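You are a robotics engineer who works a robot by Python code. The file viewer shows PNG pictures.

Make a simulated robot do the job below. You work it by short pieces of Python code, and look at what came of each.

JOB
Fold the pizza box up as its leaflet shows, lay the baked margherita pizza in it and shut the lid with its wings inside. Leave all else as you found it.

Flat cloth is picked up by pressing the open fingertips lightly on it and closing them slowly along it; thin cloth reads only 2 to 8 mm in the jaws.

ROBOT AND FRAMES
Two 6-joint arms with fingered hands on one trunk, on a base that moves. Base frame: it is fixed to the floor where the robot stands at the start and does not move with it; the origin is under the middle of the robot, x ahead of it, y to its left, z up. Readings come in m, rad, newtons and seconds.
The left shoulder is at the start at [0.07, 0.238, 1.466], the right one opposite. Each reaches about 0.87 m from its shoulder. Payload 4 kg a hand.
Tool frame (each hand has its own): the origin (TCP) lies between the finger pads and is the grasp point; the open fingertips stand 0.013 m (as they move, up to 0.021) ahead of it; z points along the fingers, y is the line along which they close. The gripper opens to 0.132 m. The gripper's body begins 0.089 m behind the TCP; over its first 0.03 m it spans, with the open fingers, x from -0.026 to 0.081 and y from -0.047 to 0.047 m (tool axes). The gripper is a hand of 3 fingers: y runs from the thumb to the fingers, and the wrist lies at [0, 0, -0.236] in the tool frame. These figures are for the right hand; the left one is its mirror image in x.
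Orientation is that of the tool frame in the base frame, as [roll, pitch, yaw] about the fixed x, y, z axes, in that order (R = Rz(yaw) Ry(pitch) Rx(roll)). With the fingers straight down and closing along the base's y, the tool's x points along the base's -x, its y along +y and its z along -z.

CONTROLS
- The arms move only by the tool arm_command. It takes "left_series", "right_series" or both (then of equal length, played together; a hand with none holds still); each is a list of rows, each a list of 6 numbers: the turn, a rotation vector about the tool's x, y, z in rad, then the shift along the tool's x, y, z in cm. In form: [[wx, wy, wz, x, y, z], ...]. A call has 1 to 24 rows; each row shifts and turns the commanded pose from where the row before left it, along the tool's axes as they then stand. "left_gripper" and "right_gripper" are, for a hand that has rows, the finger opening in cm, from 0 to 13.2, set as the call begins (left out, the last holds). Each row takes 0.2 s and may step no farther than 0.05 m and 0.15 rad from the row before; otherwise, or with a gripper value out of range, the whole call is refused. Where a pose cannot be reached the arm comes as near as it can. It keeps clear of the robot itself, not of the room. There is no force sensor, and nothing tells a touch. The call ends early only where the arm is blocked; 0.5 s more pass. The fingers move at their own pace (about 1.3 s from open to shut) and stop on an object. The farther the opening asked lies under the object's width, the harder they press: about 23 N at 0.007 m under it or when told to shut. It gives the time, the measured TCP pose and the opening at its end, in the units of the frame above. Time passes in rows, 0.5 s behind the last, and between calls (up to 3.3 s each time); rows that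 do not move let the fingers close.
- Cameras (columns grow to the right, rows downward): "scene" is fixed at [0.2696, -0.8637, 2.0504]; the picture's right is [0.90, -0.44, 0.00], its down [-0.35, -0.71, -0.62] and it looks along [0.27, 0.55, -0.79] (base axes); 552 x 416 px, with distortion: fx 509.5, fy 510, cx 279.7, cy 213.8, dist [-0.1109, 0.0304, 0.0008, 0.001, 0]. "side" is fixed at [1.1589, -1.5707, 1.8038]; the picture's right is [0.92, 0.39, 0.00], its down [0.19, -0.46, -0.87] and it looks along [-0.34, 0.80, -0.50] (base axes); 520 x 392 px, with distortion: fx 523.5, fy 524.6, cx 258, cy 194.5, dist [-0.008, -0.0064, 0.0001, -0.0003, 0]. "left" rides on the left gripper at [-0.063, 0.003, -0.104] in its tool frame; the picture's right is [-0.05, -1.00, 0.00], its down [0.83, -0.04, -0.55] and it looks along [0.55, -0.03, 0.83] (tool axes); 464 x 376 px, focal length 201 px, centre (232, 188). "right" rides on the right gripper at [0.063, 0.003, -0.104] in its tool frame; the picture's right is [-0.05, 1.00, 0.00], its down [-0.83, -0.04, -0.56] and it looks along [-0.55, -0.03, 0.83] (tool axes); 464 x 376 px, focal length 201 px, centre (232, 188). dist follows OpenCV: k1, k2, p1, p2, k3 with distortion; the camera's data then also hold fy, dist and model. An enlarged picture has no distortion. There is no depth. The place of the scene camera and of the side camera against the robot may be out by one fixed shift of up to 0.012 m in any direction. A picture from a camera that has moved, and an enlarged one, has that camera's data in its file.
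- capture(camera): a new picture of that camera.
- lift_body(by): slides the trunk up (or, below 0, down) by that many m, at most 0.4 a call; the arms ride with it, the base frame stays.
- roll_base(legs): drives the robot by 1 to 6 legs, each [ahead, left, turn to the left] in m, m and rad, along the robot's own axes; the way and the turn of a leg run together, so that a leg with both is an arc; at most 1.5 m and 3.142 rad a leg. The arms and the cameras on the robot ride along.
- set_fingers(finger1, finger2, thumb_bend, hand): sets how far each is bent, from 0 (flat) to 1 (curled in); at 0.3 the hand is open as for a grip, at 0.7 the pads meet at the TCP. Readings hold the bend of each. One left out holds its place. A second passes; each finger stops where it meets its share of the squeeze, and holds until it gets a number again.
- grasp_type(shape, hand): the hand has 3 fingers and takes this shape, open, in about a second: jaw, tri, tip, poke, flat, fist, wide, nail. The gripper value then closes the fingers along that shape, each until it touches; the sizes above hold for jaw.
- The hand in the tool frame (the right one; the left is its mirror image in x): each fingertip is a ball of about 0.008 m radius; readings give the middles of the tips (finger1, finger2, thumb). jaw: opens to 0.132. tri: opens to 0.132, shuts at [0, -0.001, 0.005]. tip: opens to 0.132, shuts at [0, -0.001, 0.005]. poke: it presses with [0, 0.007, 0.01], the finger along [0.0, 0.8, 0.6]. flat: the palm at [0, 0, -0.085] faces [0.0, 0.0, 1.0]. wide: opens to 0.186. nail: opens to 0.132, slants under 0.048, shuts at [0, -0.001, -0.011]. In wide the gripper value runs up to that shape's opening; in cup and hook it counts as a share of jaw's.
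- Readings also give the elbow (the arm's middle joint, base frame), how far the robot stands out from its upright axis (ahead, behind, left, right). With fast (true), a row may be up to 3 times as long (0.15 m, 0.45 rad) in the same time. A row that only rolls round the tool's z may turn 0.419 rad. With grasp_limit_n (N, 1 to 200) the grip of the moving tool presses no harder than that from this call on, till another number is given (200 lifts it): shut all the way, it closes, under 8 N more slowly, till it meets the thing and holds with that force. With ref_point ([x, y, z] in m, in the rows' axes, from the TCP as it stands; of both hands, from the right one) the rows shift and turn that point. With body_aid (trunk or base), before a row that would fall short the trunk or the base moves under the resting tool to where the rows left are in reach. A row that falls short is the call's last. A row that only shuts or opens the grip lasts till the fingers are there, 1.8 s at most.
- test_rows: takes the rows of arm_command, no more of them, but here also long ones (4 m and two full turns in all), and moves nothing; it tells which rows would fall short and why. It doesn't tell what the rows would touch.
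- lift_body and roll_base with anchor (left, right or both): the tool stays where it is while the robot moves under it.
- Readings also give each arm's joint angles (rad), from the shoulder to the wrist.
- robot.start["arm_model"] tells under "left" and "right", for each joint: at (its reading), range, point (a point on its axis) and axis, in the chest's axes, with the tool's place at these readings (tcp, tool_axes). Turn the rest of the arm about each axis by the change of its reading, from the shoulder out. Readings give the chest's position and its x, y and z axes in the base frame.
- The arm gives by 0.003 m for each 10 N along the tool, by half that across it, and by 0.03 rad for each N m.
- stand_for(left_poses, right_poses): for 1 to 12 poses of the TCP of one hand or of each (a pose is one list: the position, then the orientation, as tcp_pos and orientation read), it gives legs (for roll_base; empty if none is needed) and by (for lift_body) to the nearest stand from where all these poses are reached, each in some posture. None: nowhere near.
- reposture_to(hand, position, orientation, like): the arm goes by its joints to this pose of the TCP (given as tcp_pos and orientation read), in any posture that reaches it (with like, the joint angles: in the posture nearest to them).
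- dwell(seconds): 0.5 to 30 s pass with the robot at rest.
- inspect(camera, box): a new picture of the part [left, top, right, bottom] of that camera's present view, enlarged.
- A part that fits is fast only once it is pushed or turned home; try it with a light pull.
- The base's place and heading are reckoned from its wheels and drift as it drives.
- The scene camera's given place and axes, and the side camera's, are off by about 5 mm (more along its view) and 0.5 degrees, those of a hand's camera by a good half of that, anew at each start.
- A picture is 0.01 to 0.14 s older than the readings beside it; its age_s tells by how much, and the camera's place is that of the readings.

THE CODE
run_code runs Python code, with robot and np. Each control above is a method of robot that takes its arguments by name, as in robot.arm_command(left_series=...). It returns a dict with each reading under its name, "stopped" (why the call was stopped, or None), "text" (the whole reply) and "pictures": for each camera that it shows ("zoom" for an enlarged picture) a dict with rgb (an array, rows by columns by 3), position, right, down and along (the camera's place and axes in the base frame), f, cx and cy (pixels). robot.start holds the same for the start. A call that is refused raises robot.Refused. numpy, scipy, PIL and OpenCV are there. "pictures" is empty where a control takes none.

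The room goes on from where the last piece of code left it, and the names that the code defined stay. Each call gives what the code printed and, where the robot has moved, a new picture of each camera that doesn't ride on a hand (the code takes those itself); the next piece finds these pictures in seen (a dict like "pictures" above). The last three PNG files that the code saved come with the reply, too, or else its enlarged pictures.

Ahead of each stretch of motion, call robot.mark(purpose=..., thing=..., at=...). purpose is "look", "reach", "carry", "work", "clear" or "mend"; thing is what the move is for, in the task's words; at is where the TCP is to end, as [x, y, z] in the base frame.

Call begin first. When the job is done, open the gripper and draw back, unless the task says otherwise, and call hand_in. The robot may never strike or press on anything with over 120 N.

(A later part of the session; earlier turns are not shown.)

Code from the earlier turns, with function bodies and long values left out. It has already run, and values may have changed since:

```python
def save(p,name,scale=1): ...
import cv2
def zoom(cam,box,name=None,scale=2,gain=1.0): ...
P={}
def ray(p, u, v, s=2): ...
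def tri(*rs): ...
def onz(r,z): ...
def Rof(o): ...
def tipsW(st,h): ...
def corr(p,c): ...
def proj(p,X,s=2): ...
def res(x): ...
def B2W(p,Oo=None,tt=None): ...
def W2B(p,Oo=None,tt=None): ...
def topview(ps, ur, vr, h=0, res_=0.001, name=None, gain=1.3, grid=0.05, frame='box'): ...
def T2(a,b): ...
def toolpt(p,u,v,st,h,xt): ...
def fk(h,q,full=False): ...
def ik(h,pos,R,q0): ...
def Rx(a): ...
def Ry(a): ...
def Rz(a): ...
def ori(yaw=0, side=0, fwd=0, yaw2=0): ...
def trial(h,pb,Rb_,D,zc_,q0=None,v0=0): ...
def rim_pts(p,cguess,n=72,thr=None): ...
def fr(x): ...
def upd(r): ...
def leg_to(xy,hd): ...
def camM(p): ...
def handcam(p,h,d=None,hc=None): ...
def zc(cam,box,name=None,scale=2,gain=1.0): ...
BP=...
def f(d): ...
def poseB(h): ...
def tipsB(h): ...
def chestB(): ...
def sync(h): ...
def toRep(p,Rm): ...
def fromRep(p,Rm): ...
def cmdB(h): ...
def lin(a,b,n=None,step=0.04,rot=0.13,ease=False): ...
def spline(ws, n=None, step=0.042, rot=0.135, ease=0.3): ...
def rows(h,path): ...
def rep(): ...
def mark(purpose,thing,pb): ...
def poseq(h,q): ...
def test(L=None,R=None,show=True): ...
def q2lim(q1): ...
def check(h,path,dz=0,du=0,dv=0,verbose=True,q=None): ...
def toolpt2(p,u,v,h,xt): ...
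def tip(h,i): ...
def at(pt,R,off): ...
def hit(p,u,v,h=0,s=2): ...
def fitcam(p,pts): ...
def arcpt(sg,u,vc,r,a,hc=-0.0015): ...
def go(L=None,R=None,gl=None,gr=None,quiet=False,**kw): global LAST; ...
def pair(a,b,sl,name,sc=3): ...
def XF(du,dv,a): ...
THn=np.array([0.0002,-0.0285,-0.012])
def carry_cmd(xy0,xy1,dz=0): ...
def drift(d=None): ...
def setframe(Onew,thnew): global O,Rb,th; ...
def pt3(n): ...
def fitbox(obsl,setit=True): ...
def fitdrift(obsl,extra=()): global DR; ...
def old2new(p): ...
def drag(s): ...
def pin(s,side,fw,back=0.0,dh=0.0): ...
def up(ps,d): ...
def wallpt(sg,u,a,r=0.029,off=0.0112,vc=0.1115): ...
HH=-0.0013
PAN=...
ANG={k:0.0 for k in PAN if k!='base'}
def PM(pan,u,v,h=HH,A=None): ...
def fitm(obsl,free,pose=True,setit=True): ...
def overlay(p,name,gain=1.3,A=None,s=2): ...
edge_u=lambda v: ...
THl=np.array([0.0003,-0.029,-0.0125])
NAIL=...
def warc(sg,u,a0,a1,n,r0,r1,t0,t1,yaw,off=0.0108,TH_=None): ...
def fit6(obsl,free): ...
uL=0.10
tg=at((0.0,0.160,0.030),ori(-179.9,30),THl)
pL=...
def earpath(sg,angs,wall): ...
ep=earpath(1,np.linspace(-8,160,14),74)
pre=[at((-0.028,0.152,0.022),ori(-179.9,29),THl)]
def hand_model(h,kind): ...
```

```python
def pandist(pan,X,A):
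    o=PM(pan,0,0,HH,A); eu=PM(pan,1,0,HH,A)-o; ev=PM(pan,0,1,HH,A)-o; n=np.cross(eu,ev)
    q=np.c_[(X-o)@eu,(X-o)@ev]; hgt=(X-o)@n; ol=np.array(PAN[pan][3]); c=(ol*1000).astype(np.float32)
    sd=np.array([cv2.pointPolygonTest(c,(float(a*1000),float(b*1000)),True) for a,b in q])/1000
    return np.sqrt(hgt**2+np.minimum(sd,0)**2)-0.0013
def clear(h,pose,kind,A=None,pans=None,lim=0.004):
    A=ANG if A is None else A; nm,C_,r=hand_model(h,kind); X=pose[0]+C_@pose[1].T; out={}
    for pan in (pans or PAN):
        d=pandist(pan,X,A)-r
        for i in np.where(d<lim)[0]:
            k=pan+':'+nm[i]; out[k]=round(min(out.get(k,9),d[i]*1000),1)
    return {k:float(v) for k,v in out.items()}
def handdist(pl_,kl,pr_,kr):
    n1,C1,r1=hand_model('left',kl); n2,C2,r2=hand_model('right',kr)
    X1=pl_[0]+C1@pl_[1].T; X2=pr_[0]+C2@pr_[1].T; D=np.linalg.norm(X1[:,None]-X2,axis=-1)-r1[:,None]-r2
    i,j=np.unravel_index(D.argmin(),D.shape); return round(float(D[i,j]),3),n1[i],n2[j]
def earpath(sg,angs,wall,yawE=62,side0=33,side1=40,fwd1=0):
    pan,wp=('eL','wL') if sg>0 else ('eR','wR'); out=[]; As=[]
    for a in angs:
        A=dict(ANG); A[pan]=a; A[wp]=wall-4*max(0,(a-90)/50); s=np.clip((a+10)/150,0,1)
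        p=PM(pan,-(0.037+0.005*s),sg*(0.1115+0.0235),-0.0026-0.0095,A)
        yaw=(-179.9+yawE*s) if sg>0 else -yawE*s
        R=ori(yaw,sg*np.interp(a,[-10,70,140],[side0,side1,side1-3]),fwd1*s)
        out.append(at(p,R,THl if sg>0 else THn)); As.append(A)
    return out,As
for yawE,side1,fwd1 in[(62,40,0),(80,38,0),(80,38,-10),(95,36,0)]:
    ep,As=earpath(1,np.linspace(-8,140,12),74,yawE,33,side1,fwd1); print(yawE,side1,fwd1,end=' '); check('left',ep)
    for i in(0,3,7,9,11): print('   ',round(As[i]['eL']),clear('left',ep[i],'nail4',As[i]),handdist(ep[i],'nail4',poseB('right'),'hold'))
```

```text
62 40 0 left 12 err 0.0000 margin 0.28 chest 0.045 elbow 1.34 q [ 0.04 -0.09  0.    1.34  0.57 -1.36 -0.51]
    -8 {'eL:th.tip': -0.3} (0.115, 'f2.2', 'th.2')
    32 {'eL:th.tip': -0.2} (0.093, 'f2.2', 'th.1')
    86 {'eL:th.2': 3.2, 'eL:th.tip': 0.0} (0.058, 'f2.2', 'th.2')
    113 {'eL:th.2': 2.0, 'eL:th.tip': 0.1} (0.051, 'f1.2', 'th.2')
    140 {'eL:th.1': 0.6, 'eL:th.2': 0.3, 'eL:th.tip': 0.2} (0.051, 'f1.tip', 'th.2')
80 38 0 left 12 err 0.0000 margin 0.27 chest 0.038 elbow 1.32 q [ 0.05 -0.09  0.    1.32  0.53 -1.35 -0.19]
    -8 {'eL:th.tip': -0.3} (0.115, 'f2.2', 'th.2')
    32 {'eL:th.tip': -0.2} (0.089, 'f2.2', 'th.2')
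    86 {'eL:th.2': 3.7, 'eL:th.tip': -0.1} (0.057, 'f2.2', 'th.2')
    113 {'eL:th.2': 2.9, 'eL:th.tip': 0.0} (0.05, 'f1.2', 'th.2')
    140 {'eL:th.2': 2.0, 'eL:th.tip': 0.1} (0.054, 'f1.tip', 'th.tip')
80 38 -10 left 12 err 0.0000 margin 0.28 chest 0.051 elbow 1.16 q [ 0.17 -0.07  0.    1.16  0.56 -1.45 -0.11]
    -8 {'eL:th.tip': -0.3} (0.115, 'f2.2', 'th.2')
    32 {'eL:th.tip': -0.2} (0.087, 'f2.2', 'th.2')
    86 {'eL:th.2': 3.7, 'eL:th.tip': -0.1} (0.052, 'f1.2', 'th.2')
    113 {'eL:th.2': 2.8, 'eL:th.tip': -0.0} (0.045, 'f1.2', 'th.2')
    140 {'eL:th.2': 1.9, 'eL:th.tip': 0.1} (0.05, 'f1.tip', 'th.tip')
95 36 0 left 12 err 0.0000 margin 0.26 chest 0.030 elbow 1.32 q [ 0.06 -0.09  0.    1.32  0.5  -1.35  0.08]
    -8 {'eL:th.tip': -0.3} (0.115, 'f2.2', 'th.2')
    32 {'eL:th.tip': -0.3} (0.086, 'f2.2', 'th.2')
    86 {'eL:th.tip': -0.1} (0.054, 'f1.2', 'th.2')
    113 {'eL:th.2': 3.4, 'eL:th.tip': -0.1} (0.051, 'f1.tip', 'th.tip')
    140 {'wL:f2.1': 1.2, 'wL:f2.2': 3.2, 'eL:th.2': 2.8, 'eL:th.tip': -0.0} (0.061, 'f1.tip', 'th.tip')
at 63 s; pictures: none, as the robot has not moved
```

```python
ep,As=earpath(1,np.linspace(-6,148,13),74,80,33,38,0)
print(clear('left',ep[-1],'nail4',As[-1]))
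pre=[at((-0.026,0.153,0.022),ori(-179.9,31),THl)]
mark('work','pizza box ear',ep[-1][0])
go(L=pre+ep[:4])
P['c']=zc('left',[0,0,464,376],'a.png',2,1.2); overlay(P['c'],'a.png',A=As[3])
P['s']=zc('scene',[165,255,275,345],'c.png',2,1.3)
```

```text
{'eL:th.2': 1.4, 'eL:th.tip': 0.2}
left tcp [-0.0259  0.0786  0.0299] err mm [ 1.3  0.8 -0. ] rot [ 0.003  0.003 -0.008] gap 0.0398 q [-0.206, -0.106, 0.0, 1.602, 0.525, -1.384, -1.208]
   tips [[-0.0266, 0.0598, 0.0572], [-0.0044, 0.0674, 0.0514], [-0.0375, 0.1072, 0.0248]] tool [[-0.0126, 0.0285, -0.0113], [0.0116, 0.0282, -0.0111], [-0.0007, -0.0287, -0.0123]]
right tcp [ 0.133  -0.0063  0.0177] err mm [ 7.8 -1.7  9.7] rot [ 0.004 -0.012 -0.004] gap 0.0814 q [0.384, -0.143, 0.0, 0.798, 0.628, -1.127, -0.192]
   tips [[0.1823, 0.0003, 0.025], [0.1829, -0.0196, 0.01], [0.0893, 0.003, 0.0117]] tool [[0.0128, 0.0483, 0.0059], [-0.012, 0.0506, 0.0048], [0.0005, -0.0449, 0.0041]]
chest [-0.3814  0.0468  0.6243] t 64.9
at 65 s; pictures: scene, side, a.png, c.png
```

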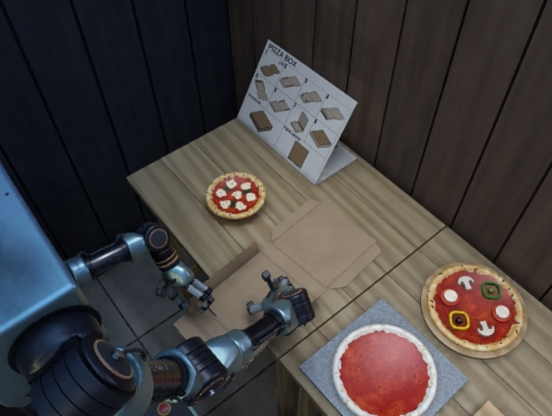

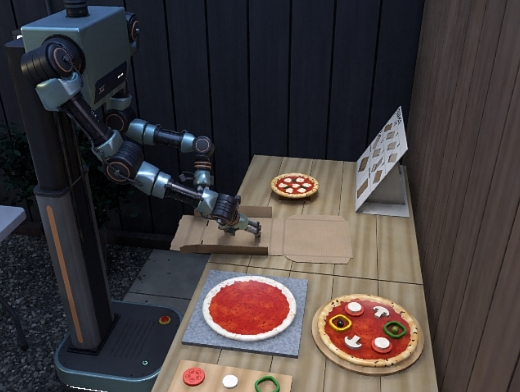

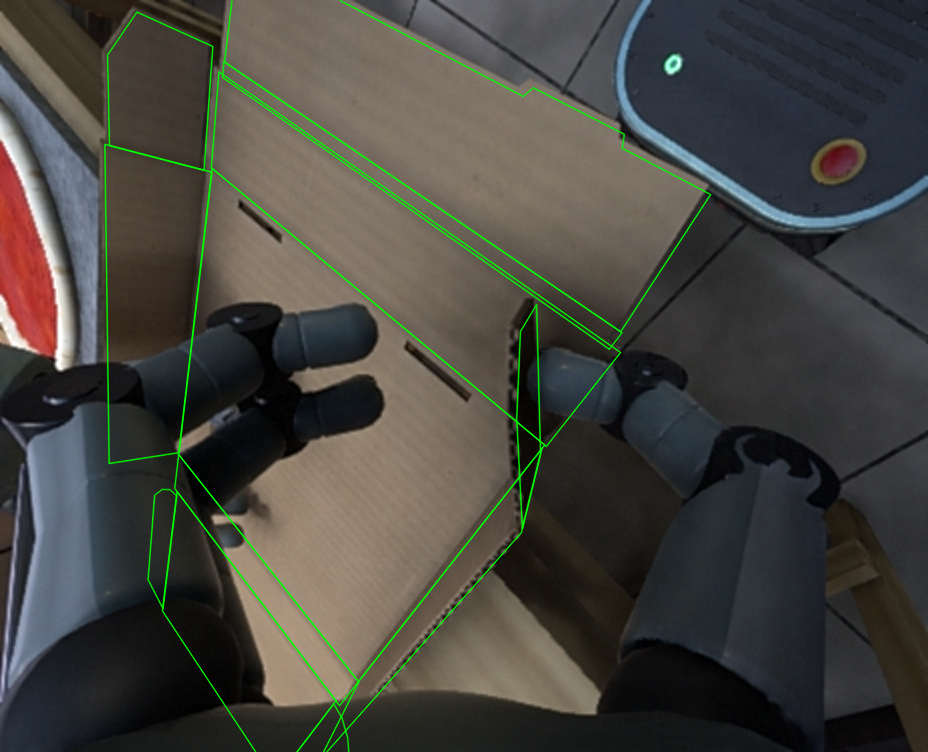

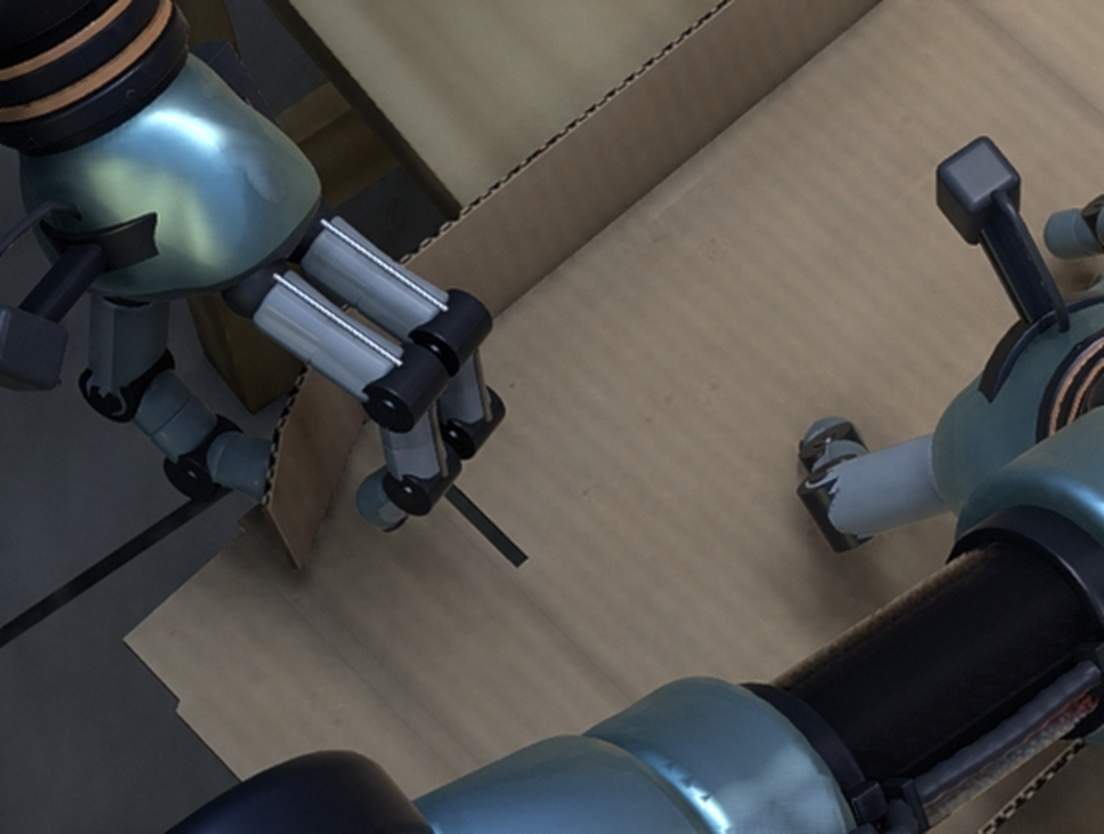

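```python
go(L=ep[4:])
P['c']=zc('left',[0,0,464,376],'a.png',2,1.2); overlay(P['c'],'a.png',A=As[-1])
P['s']=zc('scene',[165,255,275,345],'c.png',2,1.3)
```

```text
left tcp [0.0595 0.0811 0.0258] err mm [1.1 2.2 1.3] rot [-0.     0.005  0.001] gap 0.0398 q [0.061, -0.065, 0.0, 1.319, 0.559, -1.36, -0.192]
   tips [[0.0855, 0.0734, 0.0449], [0.0893, 0.0929, 0.031], [0.0311, 0.0916, 0.0336]] tool [[-0.0126, 0.0285, -0.0113], [0.0116, 0.0282, -0.0111], [-0.0007, -0.0287, -0.0123]]
right tcp [ 0.133  -0.0062  0.0177] err mm [ 7.8 -1.6  9.7] rot [ 0.004 -0.012 -0.004] gap 0.0815 q [0.38, -0.143, 0.0, 0.801, 0.628, -1.129, -0.19]
   tips [[0.1824, 0.0004, 0.025], [0.183, -0.0195, 0.01], [0.0893, 0.0031, 0.0117]] tool [[0.0128, 0.0483, 0.0059], [-0.012, 0.0506, 0.0048], [0.0005, -0.0449, 0.0041]]
chest [-0.3797  0.0453  0.6242] t 67.1
at 67 s; pictures: scene, side, a.png, c.png
```

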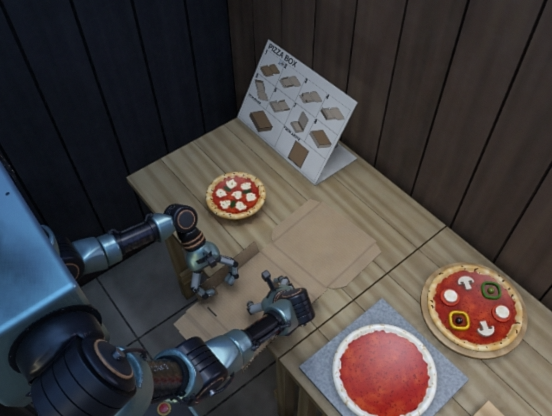

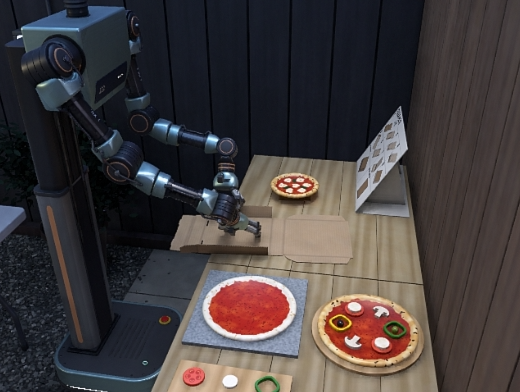

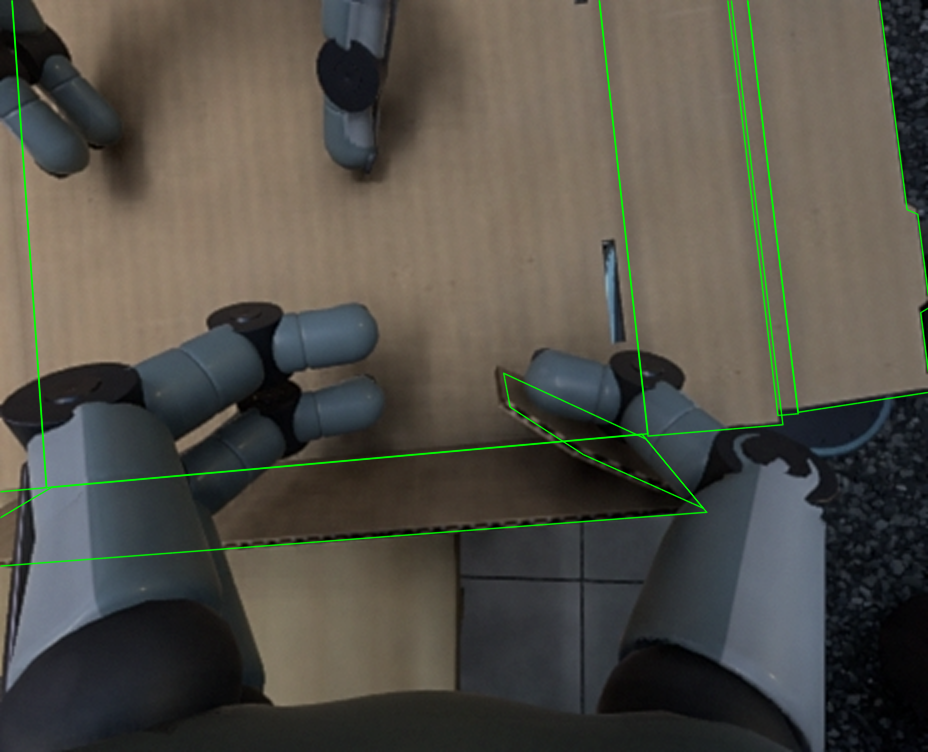

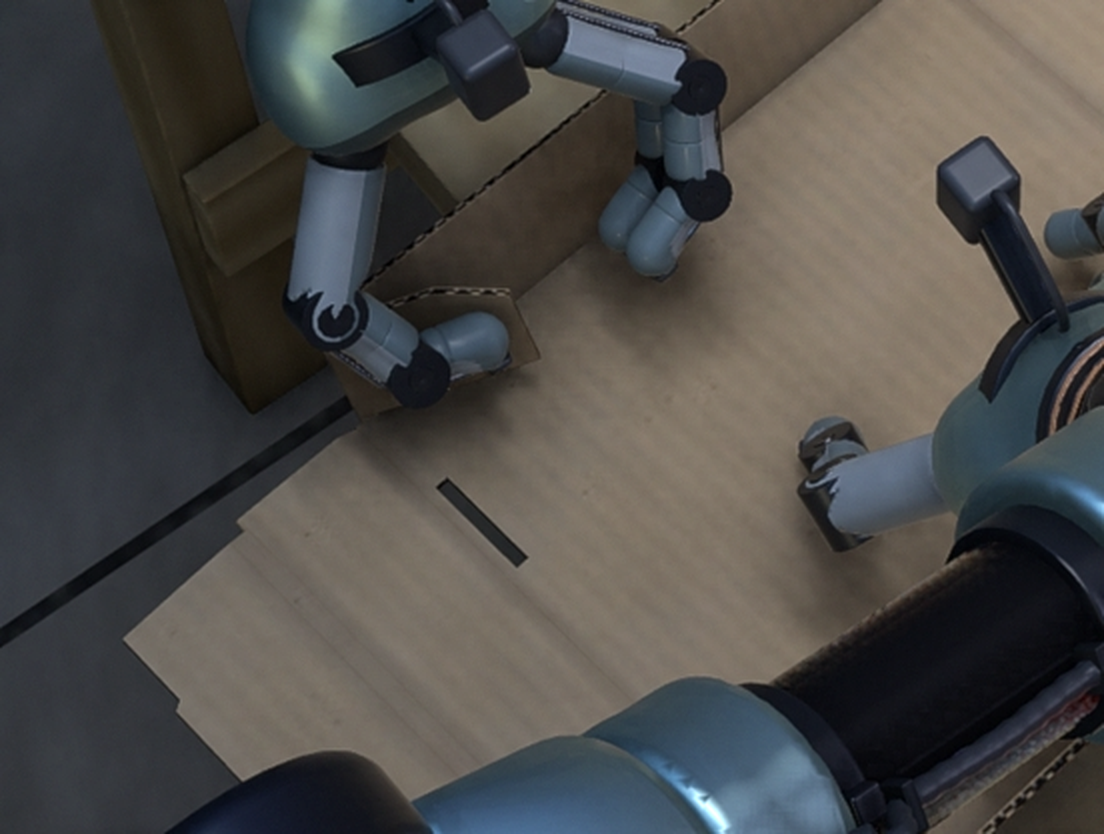

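```python
ANG['eL']=74; ANG['wR']=73.5; ANG['eR']=-7
c1=cmdB('left'); c0=cmdB('right')
hl=((0.150,0.024,0.0095),ori(-90,37,3.5))
wL=[c1,(c1[0]+[-0.008,-0.012,0.022],c1[1]),((0.085,0.060,0.075),ori(-96,37,1)),((0.14,0.032,0.06),ori(-90,37,3)),up(hl,0.02)]
preR=at((-0.026,-0.153,0.022),ori(0,-31),THn)
wR=[c0,up(c0,0.03),((0.085,-0.07,0.09),ori(-60,-37,2)),at((0.0,-0.152,0.062),ori(-10,-32),THn),preR]
pR=spline(wR,n=16); pL=[c1]+spline(wL,n=13)+[up(hl,0.008),hl]
check('left',pL); check('right',pR); test(L=pL,R=pR)
for i,(a,b) in enumerate(zip(pL,pR)):
    print(i,clear('left',a,'nail4' if i<3 else 'hold',pans=['wL','eL']),clear('right',b,'hold' if i<3 else 'nail4',pans=['wR','eR','f1']),handdist(a,'hold',b,'hold' if i<5 else 'nail4'))
```

```text
left 16 err 0.0000 margin 0.27 chest 0.037 elbow 0.72 q [ 0.44 -0.12  0.    0.72  0.59 -1.09 -0.14]
right 16 err 0.0000 margin 0.25 chest 0.015 elbow 0.94 q [-0.08  0.05  0.    1.51  0.6  -1.5  -1.73]
every row is in reach
0 {'eL:th.1': 1.5} {} (0.043, 'f1.tip', 'th.tip')
1 {'eL:th.1': 2.3, 'eL:th.2': 2.4} {} (0.042, 'f1.tip', 'th.tip')
2 {'eL:th.2': 3.8} {} (0.049, 'f1.tip', 'th.tip')
3 {} {} (0.067, 'f1.tip', 'th.tip')
4 {} {} (0.063, 'f1.tip', 'f1.tip')
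5 {} {} (0.083, 'f1.tip', 'f1.tip')
6 {} {} (0.094, 'f1.tip', 'f1.2')
7 {} {} (0.105, 'f1.tip', 'f1.2')
8 {} {} (0.112, 'th.tip', 'f1.tip')
9 {} {} (0.114, 'th.tip', 'f1.2')
10 {} {} (0.119, 'th.tip', 'f1.2')
11 {} {} (0.125, 'th.tip', 'f2.2')
12 {} {} (0.134, 'th.2', 'f2.2')
13 {} {} (0.142, 'th.2', 'f2.2')
14 {} {} (0.148, 'th.2', 'f2.2')
15 {} {} (0.154, 'th.2', 'f2.2')
at 67 s; pictures: scene, side
```

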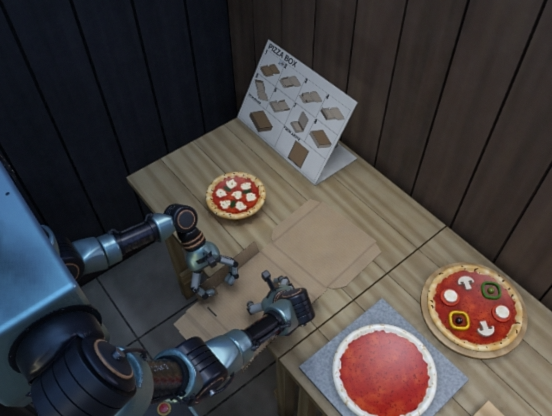

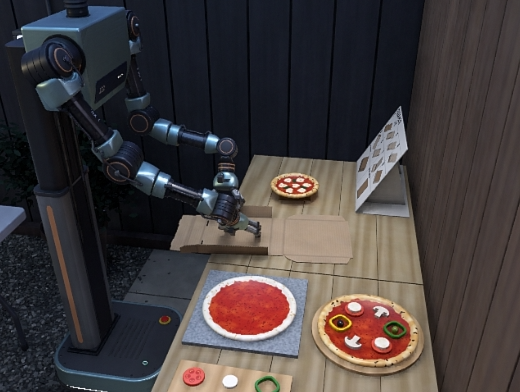

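```python
l1=spline([c1,(c1[0]+[-0.010,-0.012,0.016],c1[1]),((0.062,0.066,0.066),ori(-98,37,0))],n=3)
mark('reach','pizza box ear',preR[0])
go(L=l1,quiet=True)
pR=spline(wR,n=15); pL=spline([l1[-1],((0.105,0.052,0.075),ori(-93,37,2)),((0.145,0.028,0.055),ori(-90,37,3)),up(hl,0.02)],n=11)+[up(hl,0.008),hl]
go(L=pL,R=pR,gl=8.5,gr=4.0)
P['a']=zc('right',[0,0,464,376],'a.png',2,1.2); overlay(P['a'],'a.png')
P['s']=zc('scene',[165,245,325,380],'c.png',2,1.3); overlay(P['s'],'c.png')
```

```text
left tcp [0.1548 0.0248 0.0175] err mm [4.8 0.8 8. ] rot [-0.004 -0.009 -0.003] gap 0.0836 q [0.428, -0.12, 0.0, 0.761, 0.593, -1.11, -0.14]
   tips [[0.2045, 0.0119, 0.0245], [0.203, 0.0304, 0.0104], [0.1034, 0.023, 0.0104]] tool [[-0.0123, 0.0501, 0.0049], [0.0109, 0.0476, 0.0049], [0.0006, -0.0518, 0.0039]]
right tcp [-0.0282 -0.1204  0.0242] err mm [-2.4  2.  -2.2] rot [-0.001 -0.004 -0.002] gap 0.0396 q [-0.094, 0.047, 0.0, 1.518, 0.586, -1.489, -1.726]
   tips [[-0.0407, -0.1012, 0.0471], [-0.0163, -0.1018, 0.0482], [-0.0284, -0.1516, 0.0192]] tool [[0.0124, 0.0282, -0.0098], [-0.012, 0.0283, -0.011], [0.0001, -0.0294, -0.0117]]
chest [-0.3824  0.0455  0.6243] t 71.9
at 72 s; pictures: scene, side, a.png, c.png
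```

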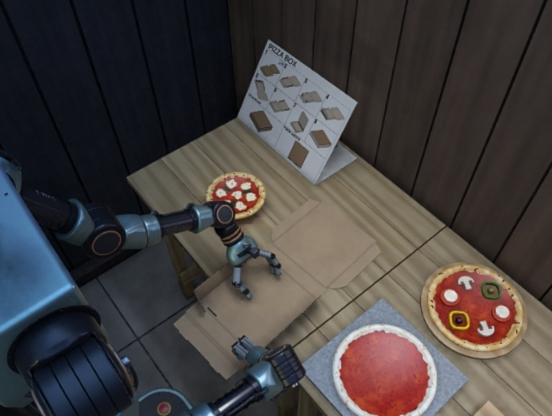

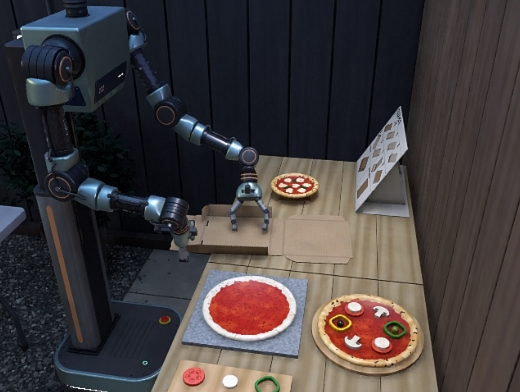

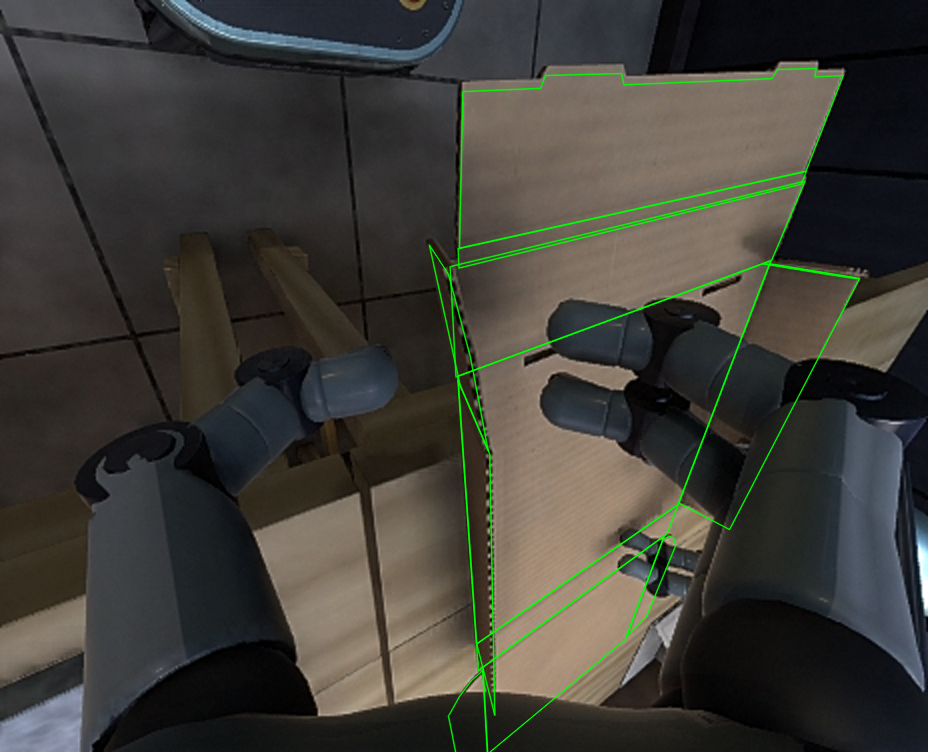

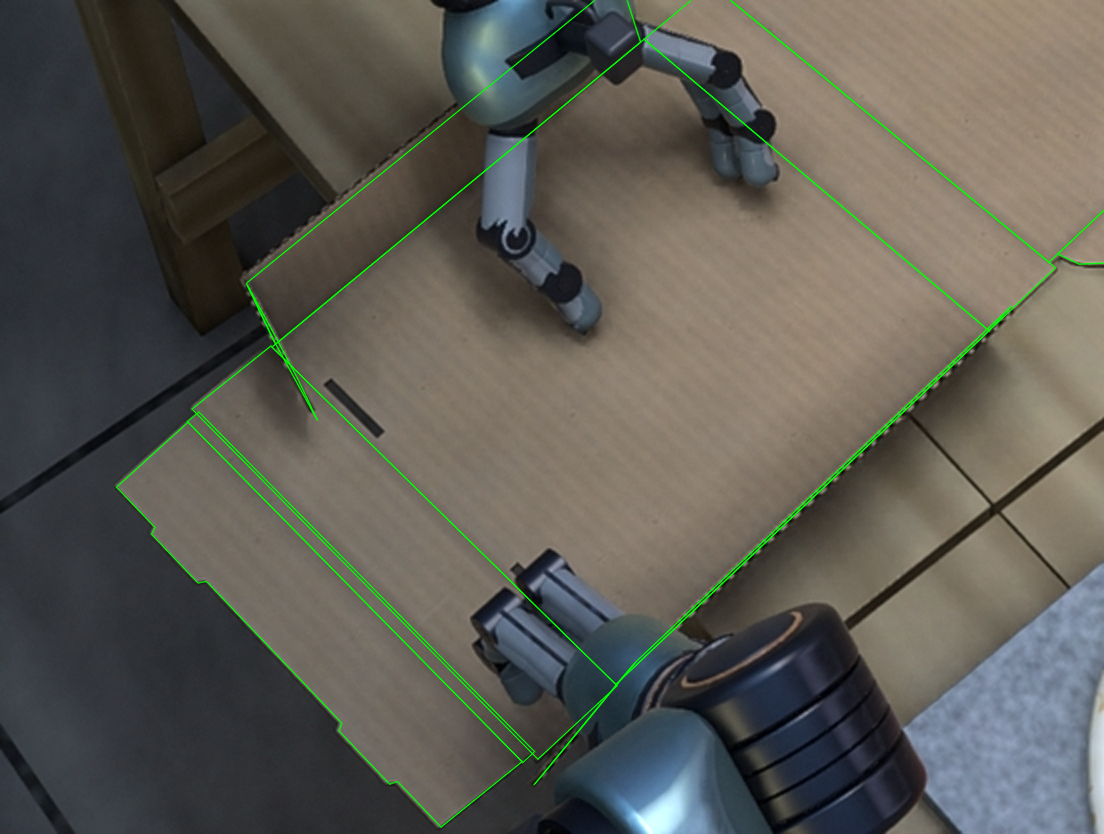

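```python
sync('right'); THn=tip('right',2).copy(); THn[0]=0
ep,As=earpath(-1,np.linspace(-6,149,13),73.5,80,32,36,0)
check('right',ep); print(clear('right',ep[-1],'nail4',As[-1]),min(handdist(poseB('left'),'hold',p_,'nail4') for p_ in ep))
mark('work','pizza box ear',ep[-1][0])
go(R=ep)
P['a']=zc('right',[0,0,464,376],'a.png',2,1.2); overlay(P['a'],'a.png',A=As[-1])
P['c']=zc('left',[0,0,464,376],'c.png',2,1.2)
```

```text
right 13 err 0.0000 margin 0.32 chest 0.089 elbow 1.16 q [ 0.2  -0.05  0.    1.16  0.53 -1.43 -0.35]
{'eR:th.2': 0.9, 'eR:th.tip': -0.4} (0.076, 'th.2', 'f1.2')
left tcp [0.1555 0.0241 0.0165] err mm [5.5 0.1 7. ] rot [-0.009  0.    -0.003] gap 0.0823 q [0.435, -0.12, 0.0, 0.749, 0.597, -1.114, -0.14]
   tips [[0.1979, 0.0121, 0.0229], [0.2111, 0.0304, 0.0091], [0.1082, 0.0217, 0.0109]] tool [[-0.0117, 0.0427, 0.0042], [0.0117, 0.055, 0.0046], [-0.0003, -0.0476, 0.0037]]
right tcp [ 0.0618 -0.0814  0.026 ] err mm [ 2.5 -0.8  1.3] rot [ 0.001  0.003 -0.004] gap 0.0396 q [0.194, -0.047, 0.0, 1.178, 0.534, -1.443, -0.34]
   tips [[0.0875, -0.0725, 0.0435], [0.0918, -0.0933, 0.0314], [0.0329, -0.0919, 0.0332]] tool [[0.0124, 0.0282, -0.0098], [-0.012, 0.0283, -0.011], [0.0001, -0.0294, -0.0117]]
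chest [-0.3809  0.0465  0.6244] t 75.0
at 75 s; pictures: scene, side, a.png, c.png
```

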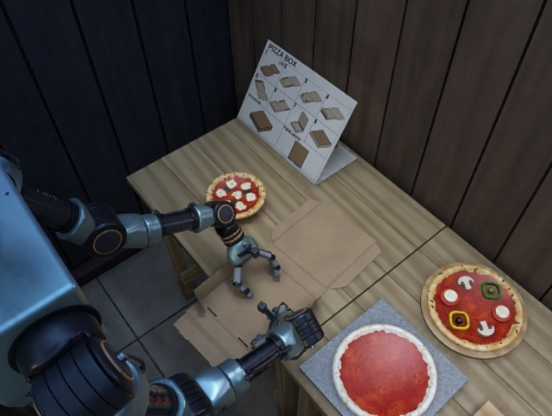

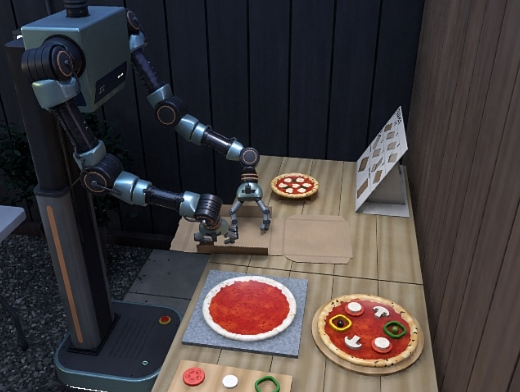

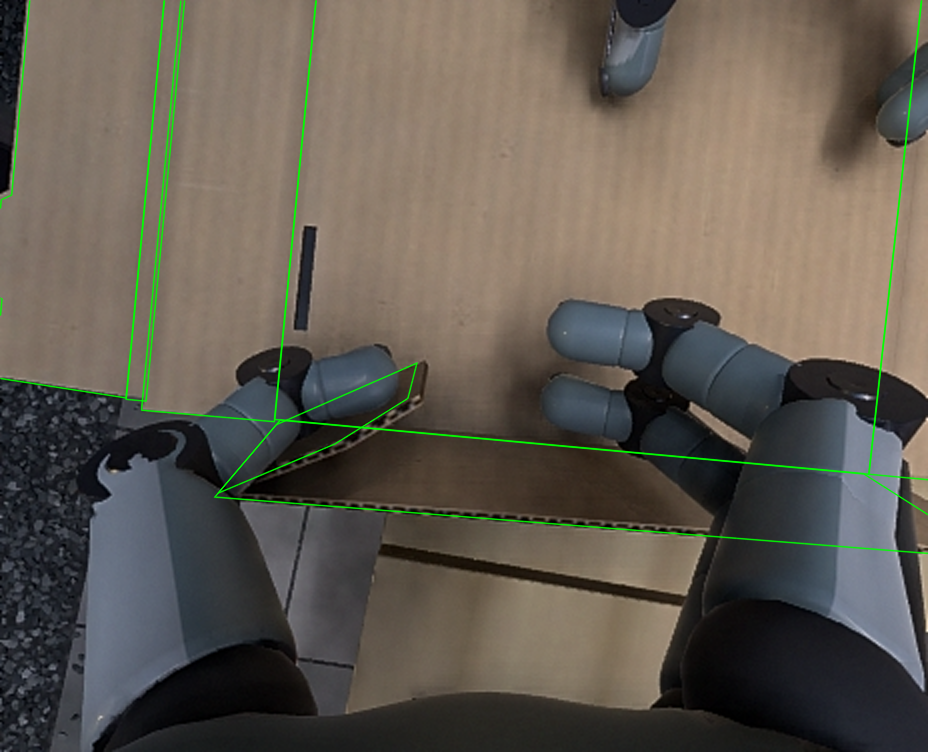

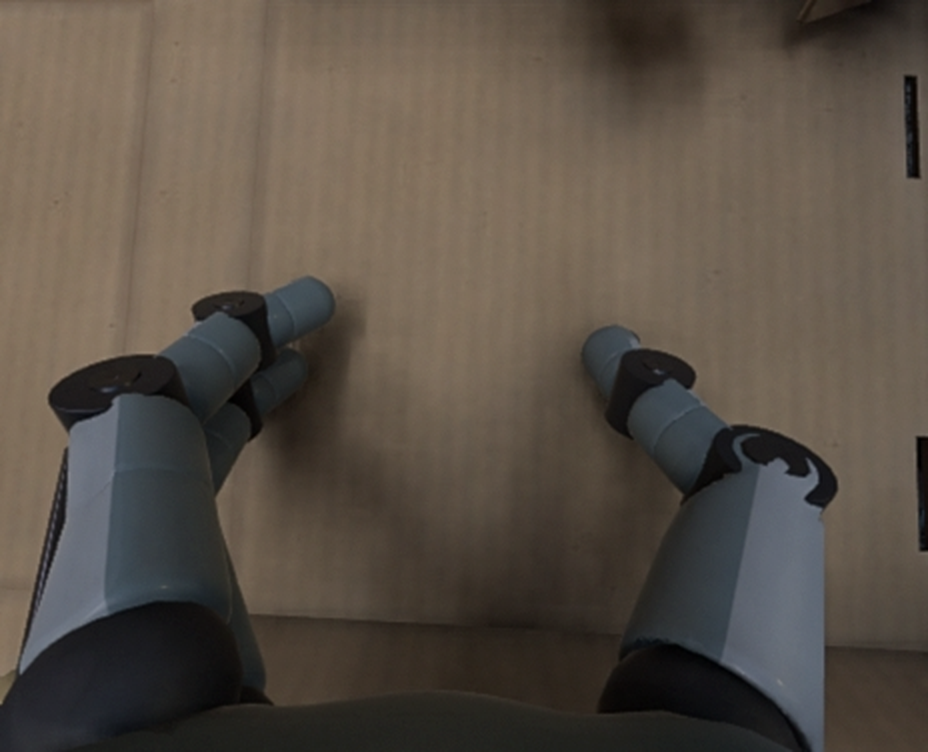

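```python
P['s']=zc('scene',[165,185,395,370],'a.png',2,1.3)
P['d']=zc('side',[165,195,290,270],'b.png',2,1.3); overlay(P['d'],'b.png',A=As[-1])
for n,u,v in[('sRi',316,227),('sRo',307,330)]: print(n,BP[n],hit(P['a'],u,v))
for n,u,v in[('sRo',904,76),('sRi',908,178),('sLi',917,437),('sLo',920,550)]: print(n,BP[n],hit(P['c'],u,v))
```

```text
sRi (0.006, -0.0435) [ 0.0064 -0.0416  0.    ]
sRo (0.006, -0.0802) [ 0.0068 -0.0785  0.    ]
sRo (0.006, -0.0802) [ 0.0058 -0.0814  0.    ]
sRi (0.006, -0.0435) [ 0.0056 -0.0449  0.    ]
sLi (0.006, 0.0435) [0.0052 0.0426 0.    ]
sLo (0.006, 0.0802) [0.0054 0.0787 0.    ]
at 75 s; pictures: a.png, b.png
```

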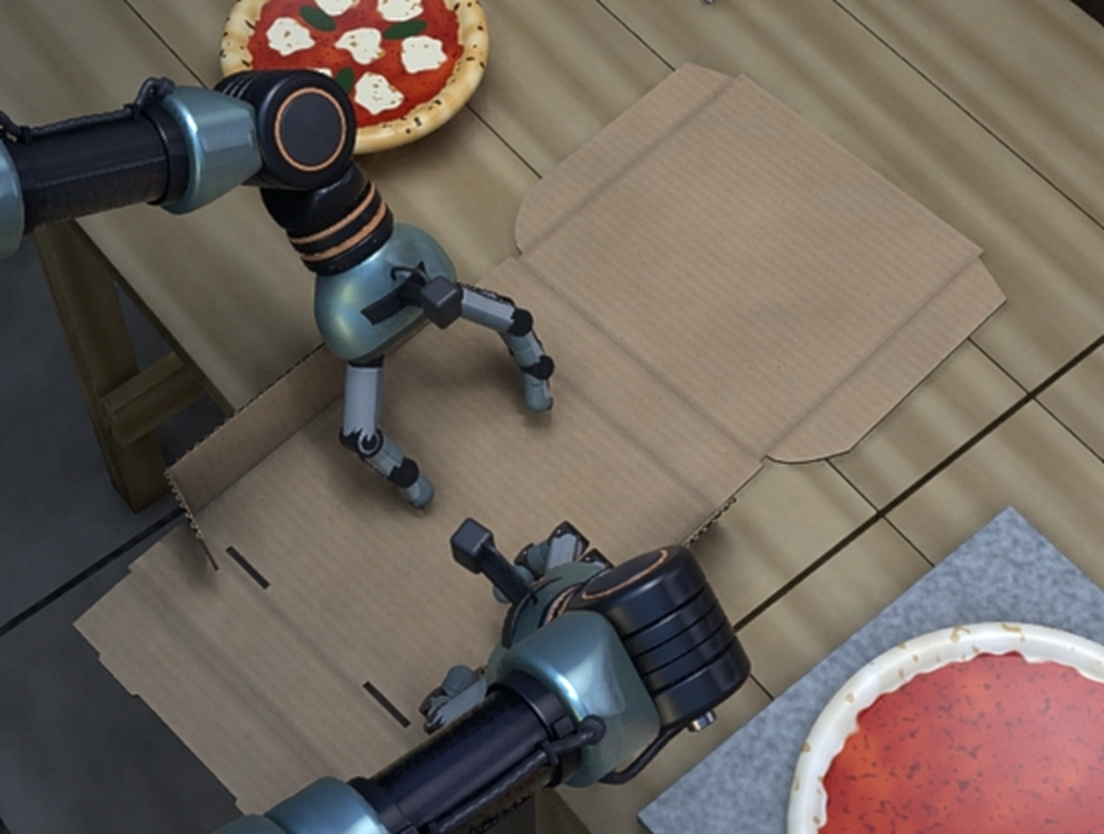

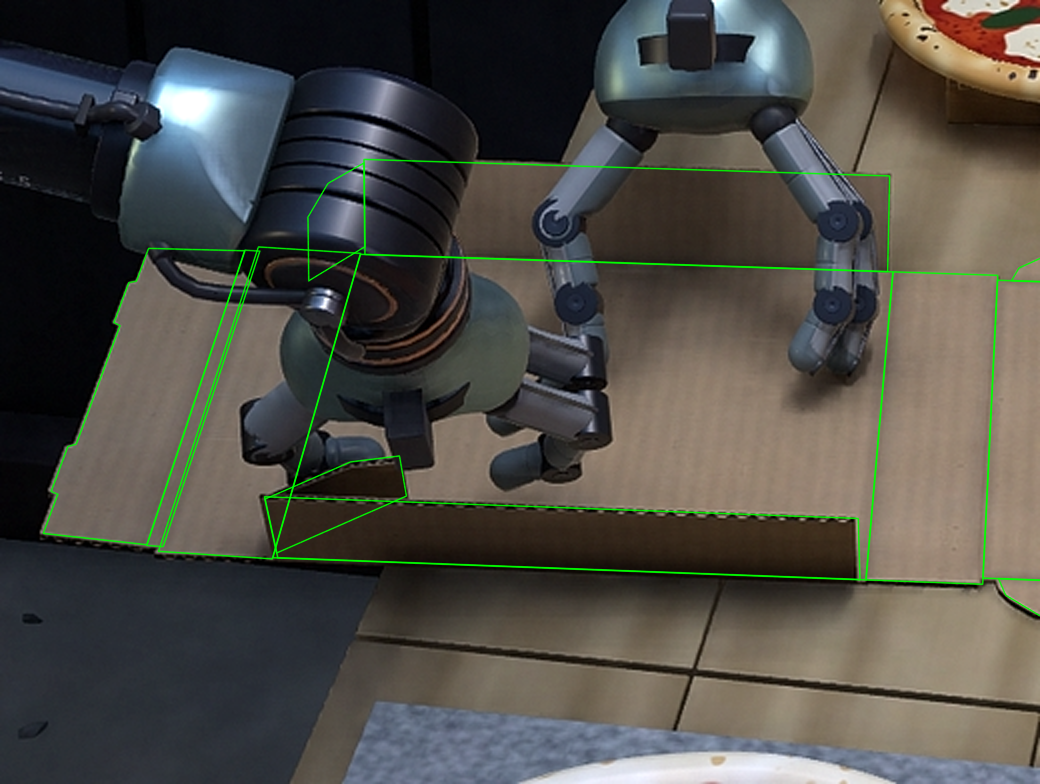

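```python
from scipy.optimize import minimize
ANG['eR']=74.5; ANG['wR']=73; ANG['wL']=73
LEN=[0.0435,0.0065,0.0415]
def chain(t):
    p=np.array([-0.002,HH]); a=0; pts=[p]; dirs=[]
    for L,x in zip(LEN,t):
        a+=x; d=np.array([-np.cos(a),np.sin(a)]); p=p+L*d; pts.append(p); dirs.append(d)
    return pts,dirs
def sdist(t,c):
    pts,dirs=chain(t); best=None
    for i in range(3):
        s=np.clip((c-pts[i])@dirs[i],0,LEN[i]); q=pts[i]+s*dirs[i]; n=np.array([-dirs[i][1],dirs[i][0]]); d=np.linalg.norm(c-q)
        if best is None or d<best[0]: best=(d,np.sign((c-q)@n),i,s)
    return best
def simfront(seq,t0=(1,2,2)):
    mx=np.radians(t0)*2; t=np.radians(t0); out=[]
    for balls in seq:
        def E(x): return np.sum(np.where(x>mx,0.25*x**2-0.125*mx**2,0.5*(x-mx/2)**2))
        cons=[]
        for c,r in balls:
            b=sdist(t,c)
            if b[1]>0 and b[0]<0.03: cons.append({'type':'ineq','fun':lambda x,c=c,r=r:(lambda b:b[0]*b[1]-r-0.0013)(sdist(x,c))*100})
        s=minimize(E,t,constraints=cons,bounds=[(0,np.radians(90.5)),(0,2.6),(0,2.6)],method='SLSQP'); t=s.x; mx=np.maximum(mx,t)
        out.append((np.degrees(t),[(lambda b:(round((b[0]*b[1]-r-0.0013)*1000,1),b[2],round(b[3]*1000)))(sdist(t,c)) for c,r in balls]))
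    return out
VF=-0.052
TF=np.array([0,-0.0262,-0.012]); FF=np.array([[0.012,0.0255,-0.0105],[-0.012,0.0255,-0.0105]])  # at gap 3.5
def fpose(u,h,fw,side=-30,T_=None): return at((u,VF,h),ori(-90,side,fw,-2),TF if T_ is None else T_)
key=[(-0.083,-0.0135,58),(-0.083,0.004,61),(-0.078,0.025,67),(-0.067,0.045,75),(-0.052,0.060,84),(-0.037,0.062,90),(-0.025,0.052,92),(-0.017,0.039,91),(-0.0128,0.030,86),
     (-0.0125,0.029,72),(-0.0125,0.029,56),(-0.0125,0.029,40),(-0.0125,0.029,24),(-0.0125,0.030,10)]
ks=np.array(key); fine=np.array([np.interp(np.linspace(0,len(ks)-1,(len(ks)-1)*4+1),np.arange(len(ks)),ks[:,j]) for j in range(3)]).T
seq=[]
for u,h,fw in fine:
    p_,R_=fpose(u,h,fw); F=p_+FF@R_.T
    seq.append([(np.array([u,h]),0.0095),(F[0,[0,2]],0.0085),(F[1,[0,2]],0.0085)])
res_=simfront(seq)
for k,o in zip(fine[::2],res_[::2]): print(np.round(k,3),np.round(o[0]),round(o[0].sum()),[tuple(map(float,x)) for x in o[1]])
check('right',[fpose(*k) for k in key])
```

```text
[-0.083 -0.014 58.   ] [1. 2. 2.] 5 [(5.2, 2.0, 30.0), (-42.1, 2.0, 10.0), (-36.6, 1.0, 6.0)]
[-0.083 -0.005 59.5  ] [3. 3. 3.] 8 [(0.0, 2.0, 30.0), (-48.7, 2.0, 14.0), (-44.1, 2.0, 4.0)]
[-0.083  0.004 61.   ] [8. 4. 4.] 16 [(0.0, 2.0, 30.0), (-50.5, 2.0, 22.0), (-47.5, 2.0, 11.0)]
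[-0.08   0.014 64.   ] [14.  6.  5.] 26 [(-0.0, 2.0, 28.0), (-50.9, 2.0, 33.0), (-50.5, 2.0, 21.0)]
[-0.078  0.025 67.   ] [20.  9.  7.] 36 [(-0.0, 2.0, 29.0), (-48.6, 2.0, 42.0), (-50.8, 2.0, 34.0)]
[-0.073  0.035 71.   ] [26. 12. 10.] 48 [(0.0, 2.0, 27.0), (-45.5, 2.0, 42.0), (-47.8, 2.0, 42.0)]
[-0.067  0.045 75.   ] [32. 15. 12.] 59 [(0.0, 2.0, 28.0), (-44.5, 2.0, 42.0), (-45.5, 2.0, 42.0)]
[-0.06   0.052 79.5  ] [38. 18. 15.] 70 [(0.0, 2.0, 27.0), (-44.3, 2.0, 42.0), (-44.0, 2.0, 42.0)]
[-0.052  0.06  84.   ] [42. 21. 17.] 81 [(0.0, 2.0, 28.0), (28.0, 2.0, 42.0), (-45.8, 2.0, 42.0)]
[-0.044  0.061 87.   ] [48. 23. 18.] 89 [(0.0, 2.0, 24.0), (26.6, 2.0, 42.0), (23.9, 2.0, 42.0)]
[-0.037  0.062 90.   ] [54. 25. 19.] 98 [(0.0, 2.0, 21.0), (27.2, 2.0, 42.0), (23.2, 2.0, 42.0)]
[-0.031  0.057 91.   ] [62. 23. 16.] 102 [(0.0, 2.0, 11.0), (22.9, 2.0, 42.0), (16.9, 2.0, 42.0)]
[-0.025  0.052 92.   ] [72. 20. 12.] 104 [(0.0, 2.0, 3.0), (20.7, 2.0, 42.0), (12.4, 2.0, 42.0)]
[-0.021  0.046 91.5  ] [79. 15. 10.] 104 [(0.0, 1.0, 3.0), (18.1, 2.0, 42.0), (7.9, 2.0, 42.0)]
[-0.017  0.039 91.   ] [84. 12. 10.] 106 [(-0.0, 0.0, 42.0), (17.7, 2.0, 36.0), (6.9, 2.0, 39.0)]
[-0.015  0.034 88.5  ] [87. 12. 10.] 109 [(-0.0, 0.0, 36.0), (15.8, 2.0, 31.0), (5.1, 2.0, 35.0)]
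[-0.013  0.03  86.   ] [90. 12. 10.] 112 [(-0.0, 0.0, 31.0), (14.6, 2.0, 26.0), (3.9, 2.0, 30.0)]
[-0.013  0.03  79.   ] [90. 15. 11.] 116 [(-0.0, 0.0, 31.0), (10.9, 2.0, 26.0), (-0.0, 2.0, 29.0)]
[-0.012  0.029 72.   ] [90. 20. 15.] 125 [(-0.0, 0.0, 30.0), (9.4, 2.0, 25.0), (-1.5, 2.0, 28.0)]
[-0.012  0.029 64.   ] [90. 14. 11.] 116 [(-0.0, 0.0, 30.0), (-2.9, 2.0, 29.0), (-14.2, 2.0, 29.0)]
[-0.012  0.029 56.   ] [90. 12. 10.] 112 [(-0.0, 0.0, 30.0), (-12.0, 2.0, 29.0), (-23.1, 2.0, 26.0)]
[-0.012  0.029 48.   ] [90. 12. 10.] 112 [(-0.0, 0.0, 30.0), (-19.1, 2.0, 28.0), (-29.7, 2.0, 23.0)]
[-0.012  0.029 40.   ] [90. 12. 10.] 112 [(-0.0, 0.0, 30.0), (-26.0, 2.0, 25.0), (-35.9, 2.0, 20.0)]
[-0.012  0.029 32.   ] [90. 12. 10.] 112 [(-0.0, 0.0, 30.0), (-32.5, 2.0, 22.0), (-41.5, 2.0, 15.0)]
[-0.012  0.029 24.   ] [90. 12. 10.] 112 [(-0.0, 0.0, 30.0), (-38.4, 2.0, 18.0), (-46.4, 2.0, 10.0)]
[-0.012  0.03  17.   ] [90. 12. 10.] 112 [(-0.0, 0.0, 31.0), (-43.0, 2.0, 14.0), (-49.9, 2.0, 5.0)]
[-0.012  0.03  10.   ] [90. 12. 10.] 112 [(-0.0, 0.0, 31.0), (-46.9, 2.0, 10.0), (-50.8, 0.0, 33.0)]
right 14 err 0.0000 margin 0.24 chest 0.005 elbow 1.07 q [-0.09 -0.16  0.    1.49  0.39 -1.3  -0.21]
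at 75 s; pictures: none, as the robot has not moved
```

```python
SD=-33
def fpose(u,h,fw,side=None,T_=None,v=None): return at((u,VF if v is None else v,h),ori(-90,SD if side is None else side,fw,-2),TF if T_ is None else T_)
c0=cmdB('right')
w=[c0,fpose(0.008,0.036,10,-35,v=-0.080),fpose(-0.035,0.036,28,-34,v=-0.072),fpose(-0.095,0.030,46,v=-0.058),fpose(-0.119,0.004,55),fpose(-0.113,-0.0135,57)]
pR=spline(w,n=11)+[fpose(-0.098,-0.014,58),fpose(-0.083,-0.0135,58)]
check('right',pR)
for i,p_ in enumerate(pR): print(i,clear('right',p_,'nail4',pans=['wR','eR','f1','f2','f3']))
c1=cmdB('left')
mark('reach','pizza box front wall',pR[-1][0])
go(R=pR,L=[(c1[0]+[-0.002,0,-0.002],c1[1])],gr=3.5)
P['a']=zc('right',[0,0,464,376],'a.png',2,1.2); overlay(P['a'],'a.png')
P['s']=zc('scene',[165,245,325,380],'c.png',2,1.3); overlay(P['s'],'c.png')
```

```text
right 13 err 0.0000 margin 0.30 chest 0.073 elbow 1.26 q [-0.5  -0.09  0.    1.38  1.63 -0.62 -1.79]
0 {'eR:th.1': -4.3, 'eR:th.2': -2.1}
1 {'eR:th.1': -7.1, 'eR:th.2': -11.8}
2 {'eR:th.2': -10.2, 'eR:th.tip': -1.5}
3 {'eR:th.2': -2.8, 'eR:th.tip': -7.8}
4 {}
5 {}
6 {}
7 {}
8 {}
9 {}
10 {}
11 {}
12 {}
left tcp [0.1533 0.0234 0.0153] err mm [ 5.3 -0.6  7.8] rot [-0.009  0.    -0.003] gap 0.0855 q [0.435, -0.12, 0.0, 0.75, 0.597, -1.114, -0.14]
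   tips [[0.1999, 0.0102, 0.0214], [0.2094, 0.0296, 0.0075], [0.1059, 0.021, 0.0097]] tool [[-0.0123, 0.0469, 0.0054], [0.0119, 0.0555, 0.005], [-0.0003, -0.0476, 0.0037]]
right tcp [-0.0569 -0.0477  0.0028] err mm [ 3.5 -1.5 -0.6] rot [-0.     0.001 -0.002] gap 0.0344 q [-0.501, -0.087, 0.0, 1.391, 1.625, -0.611, -1.782]
   tips [[-0.0578, -0.0432, 0.0324], [-0.0466, -0.0641, 0.026], [-0.0803, -0.0538, -0.0148]] tool [[0.0128, 0.0245, -0.0115], [-0.0118, 0.0254, -0.0113], [-0.0003, -0.0272, -0.0124]]
chest [-0.382   0.0471  0.6234] t 78.2
at 78 s; pictures: scene, side, a.png, c.png
```

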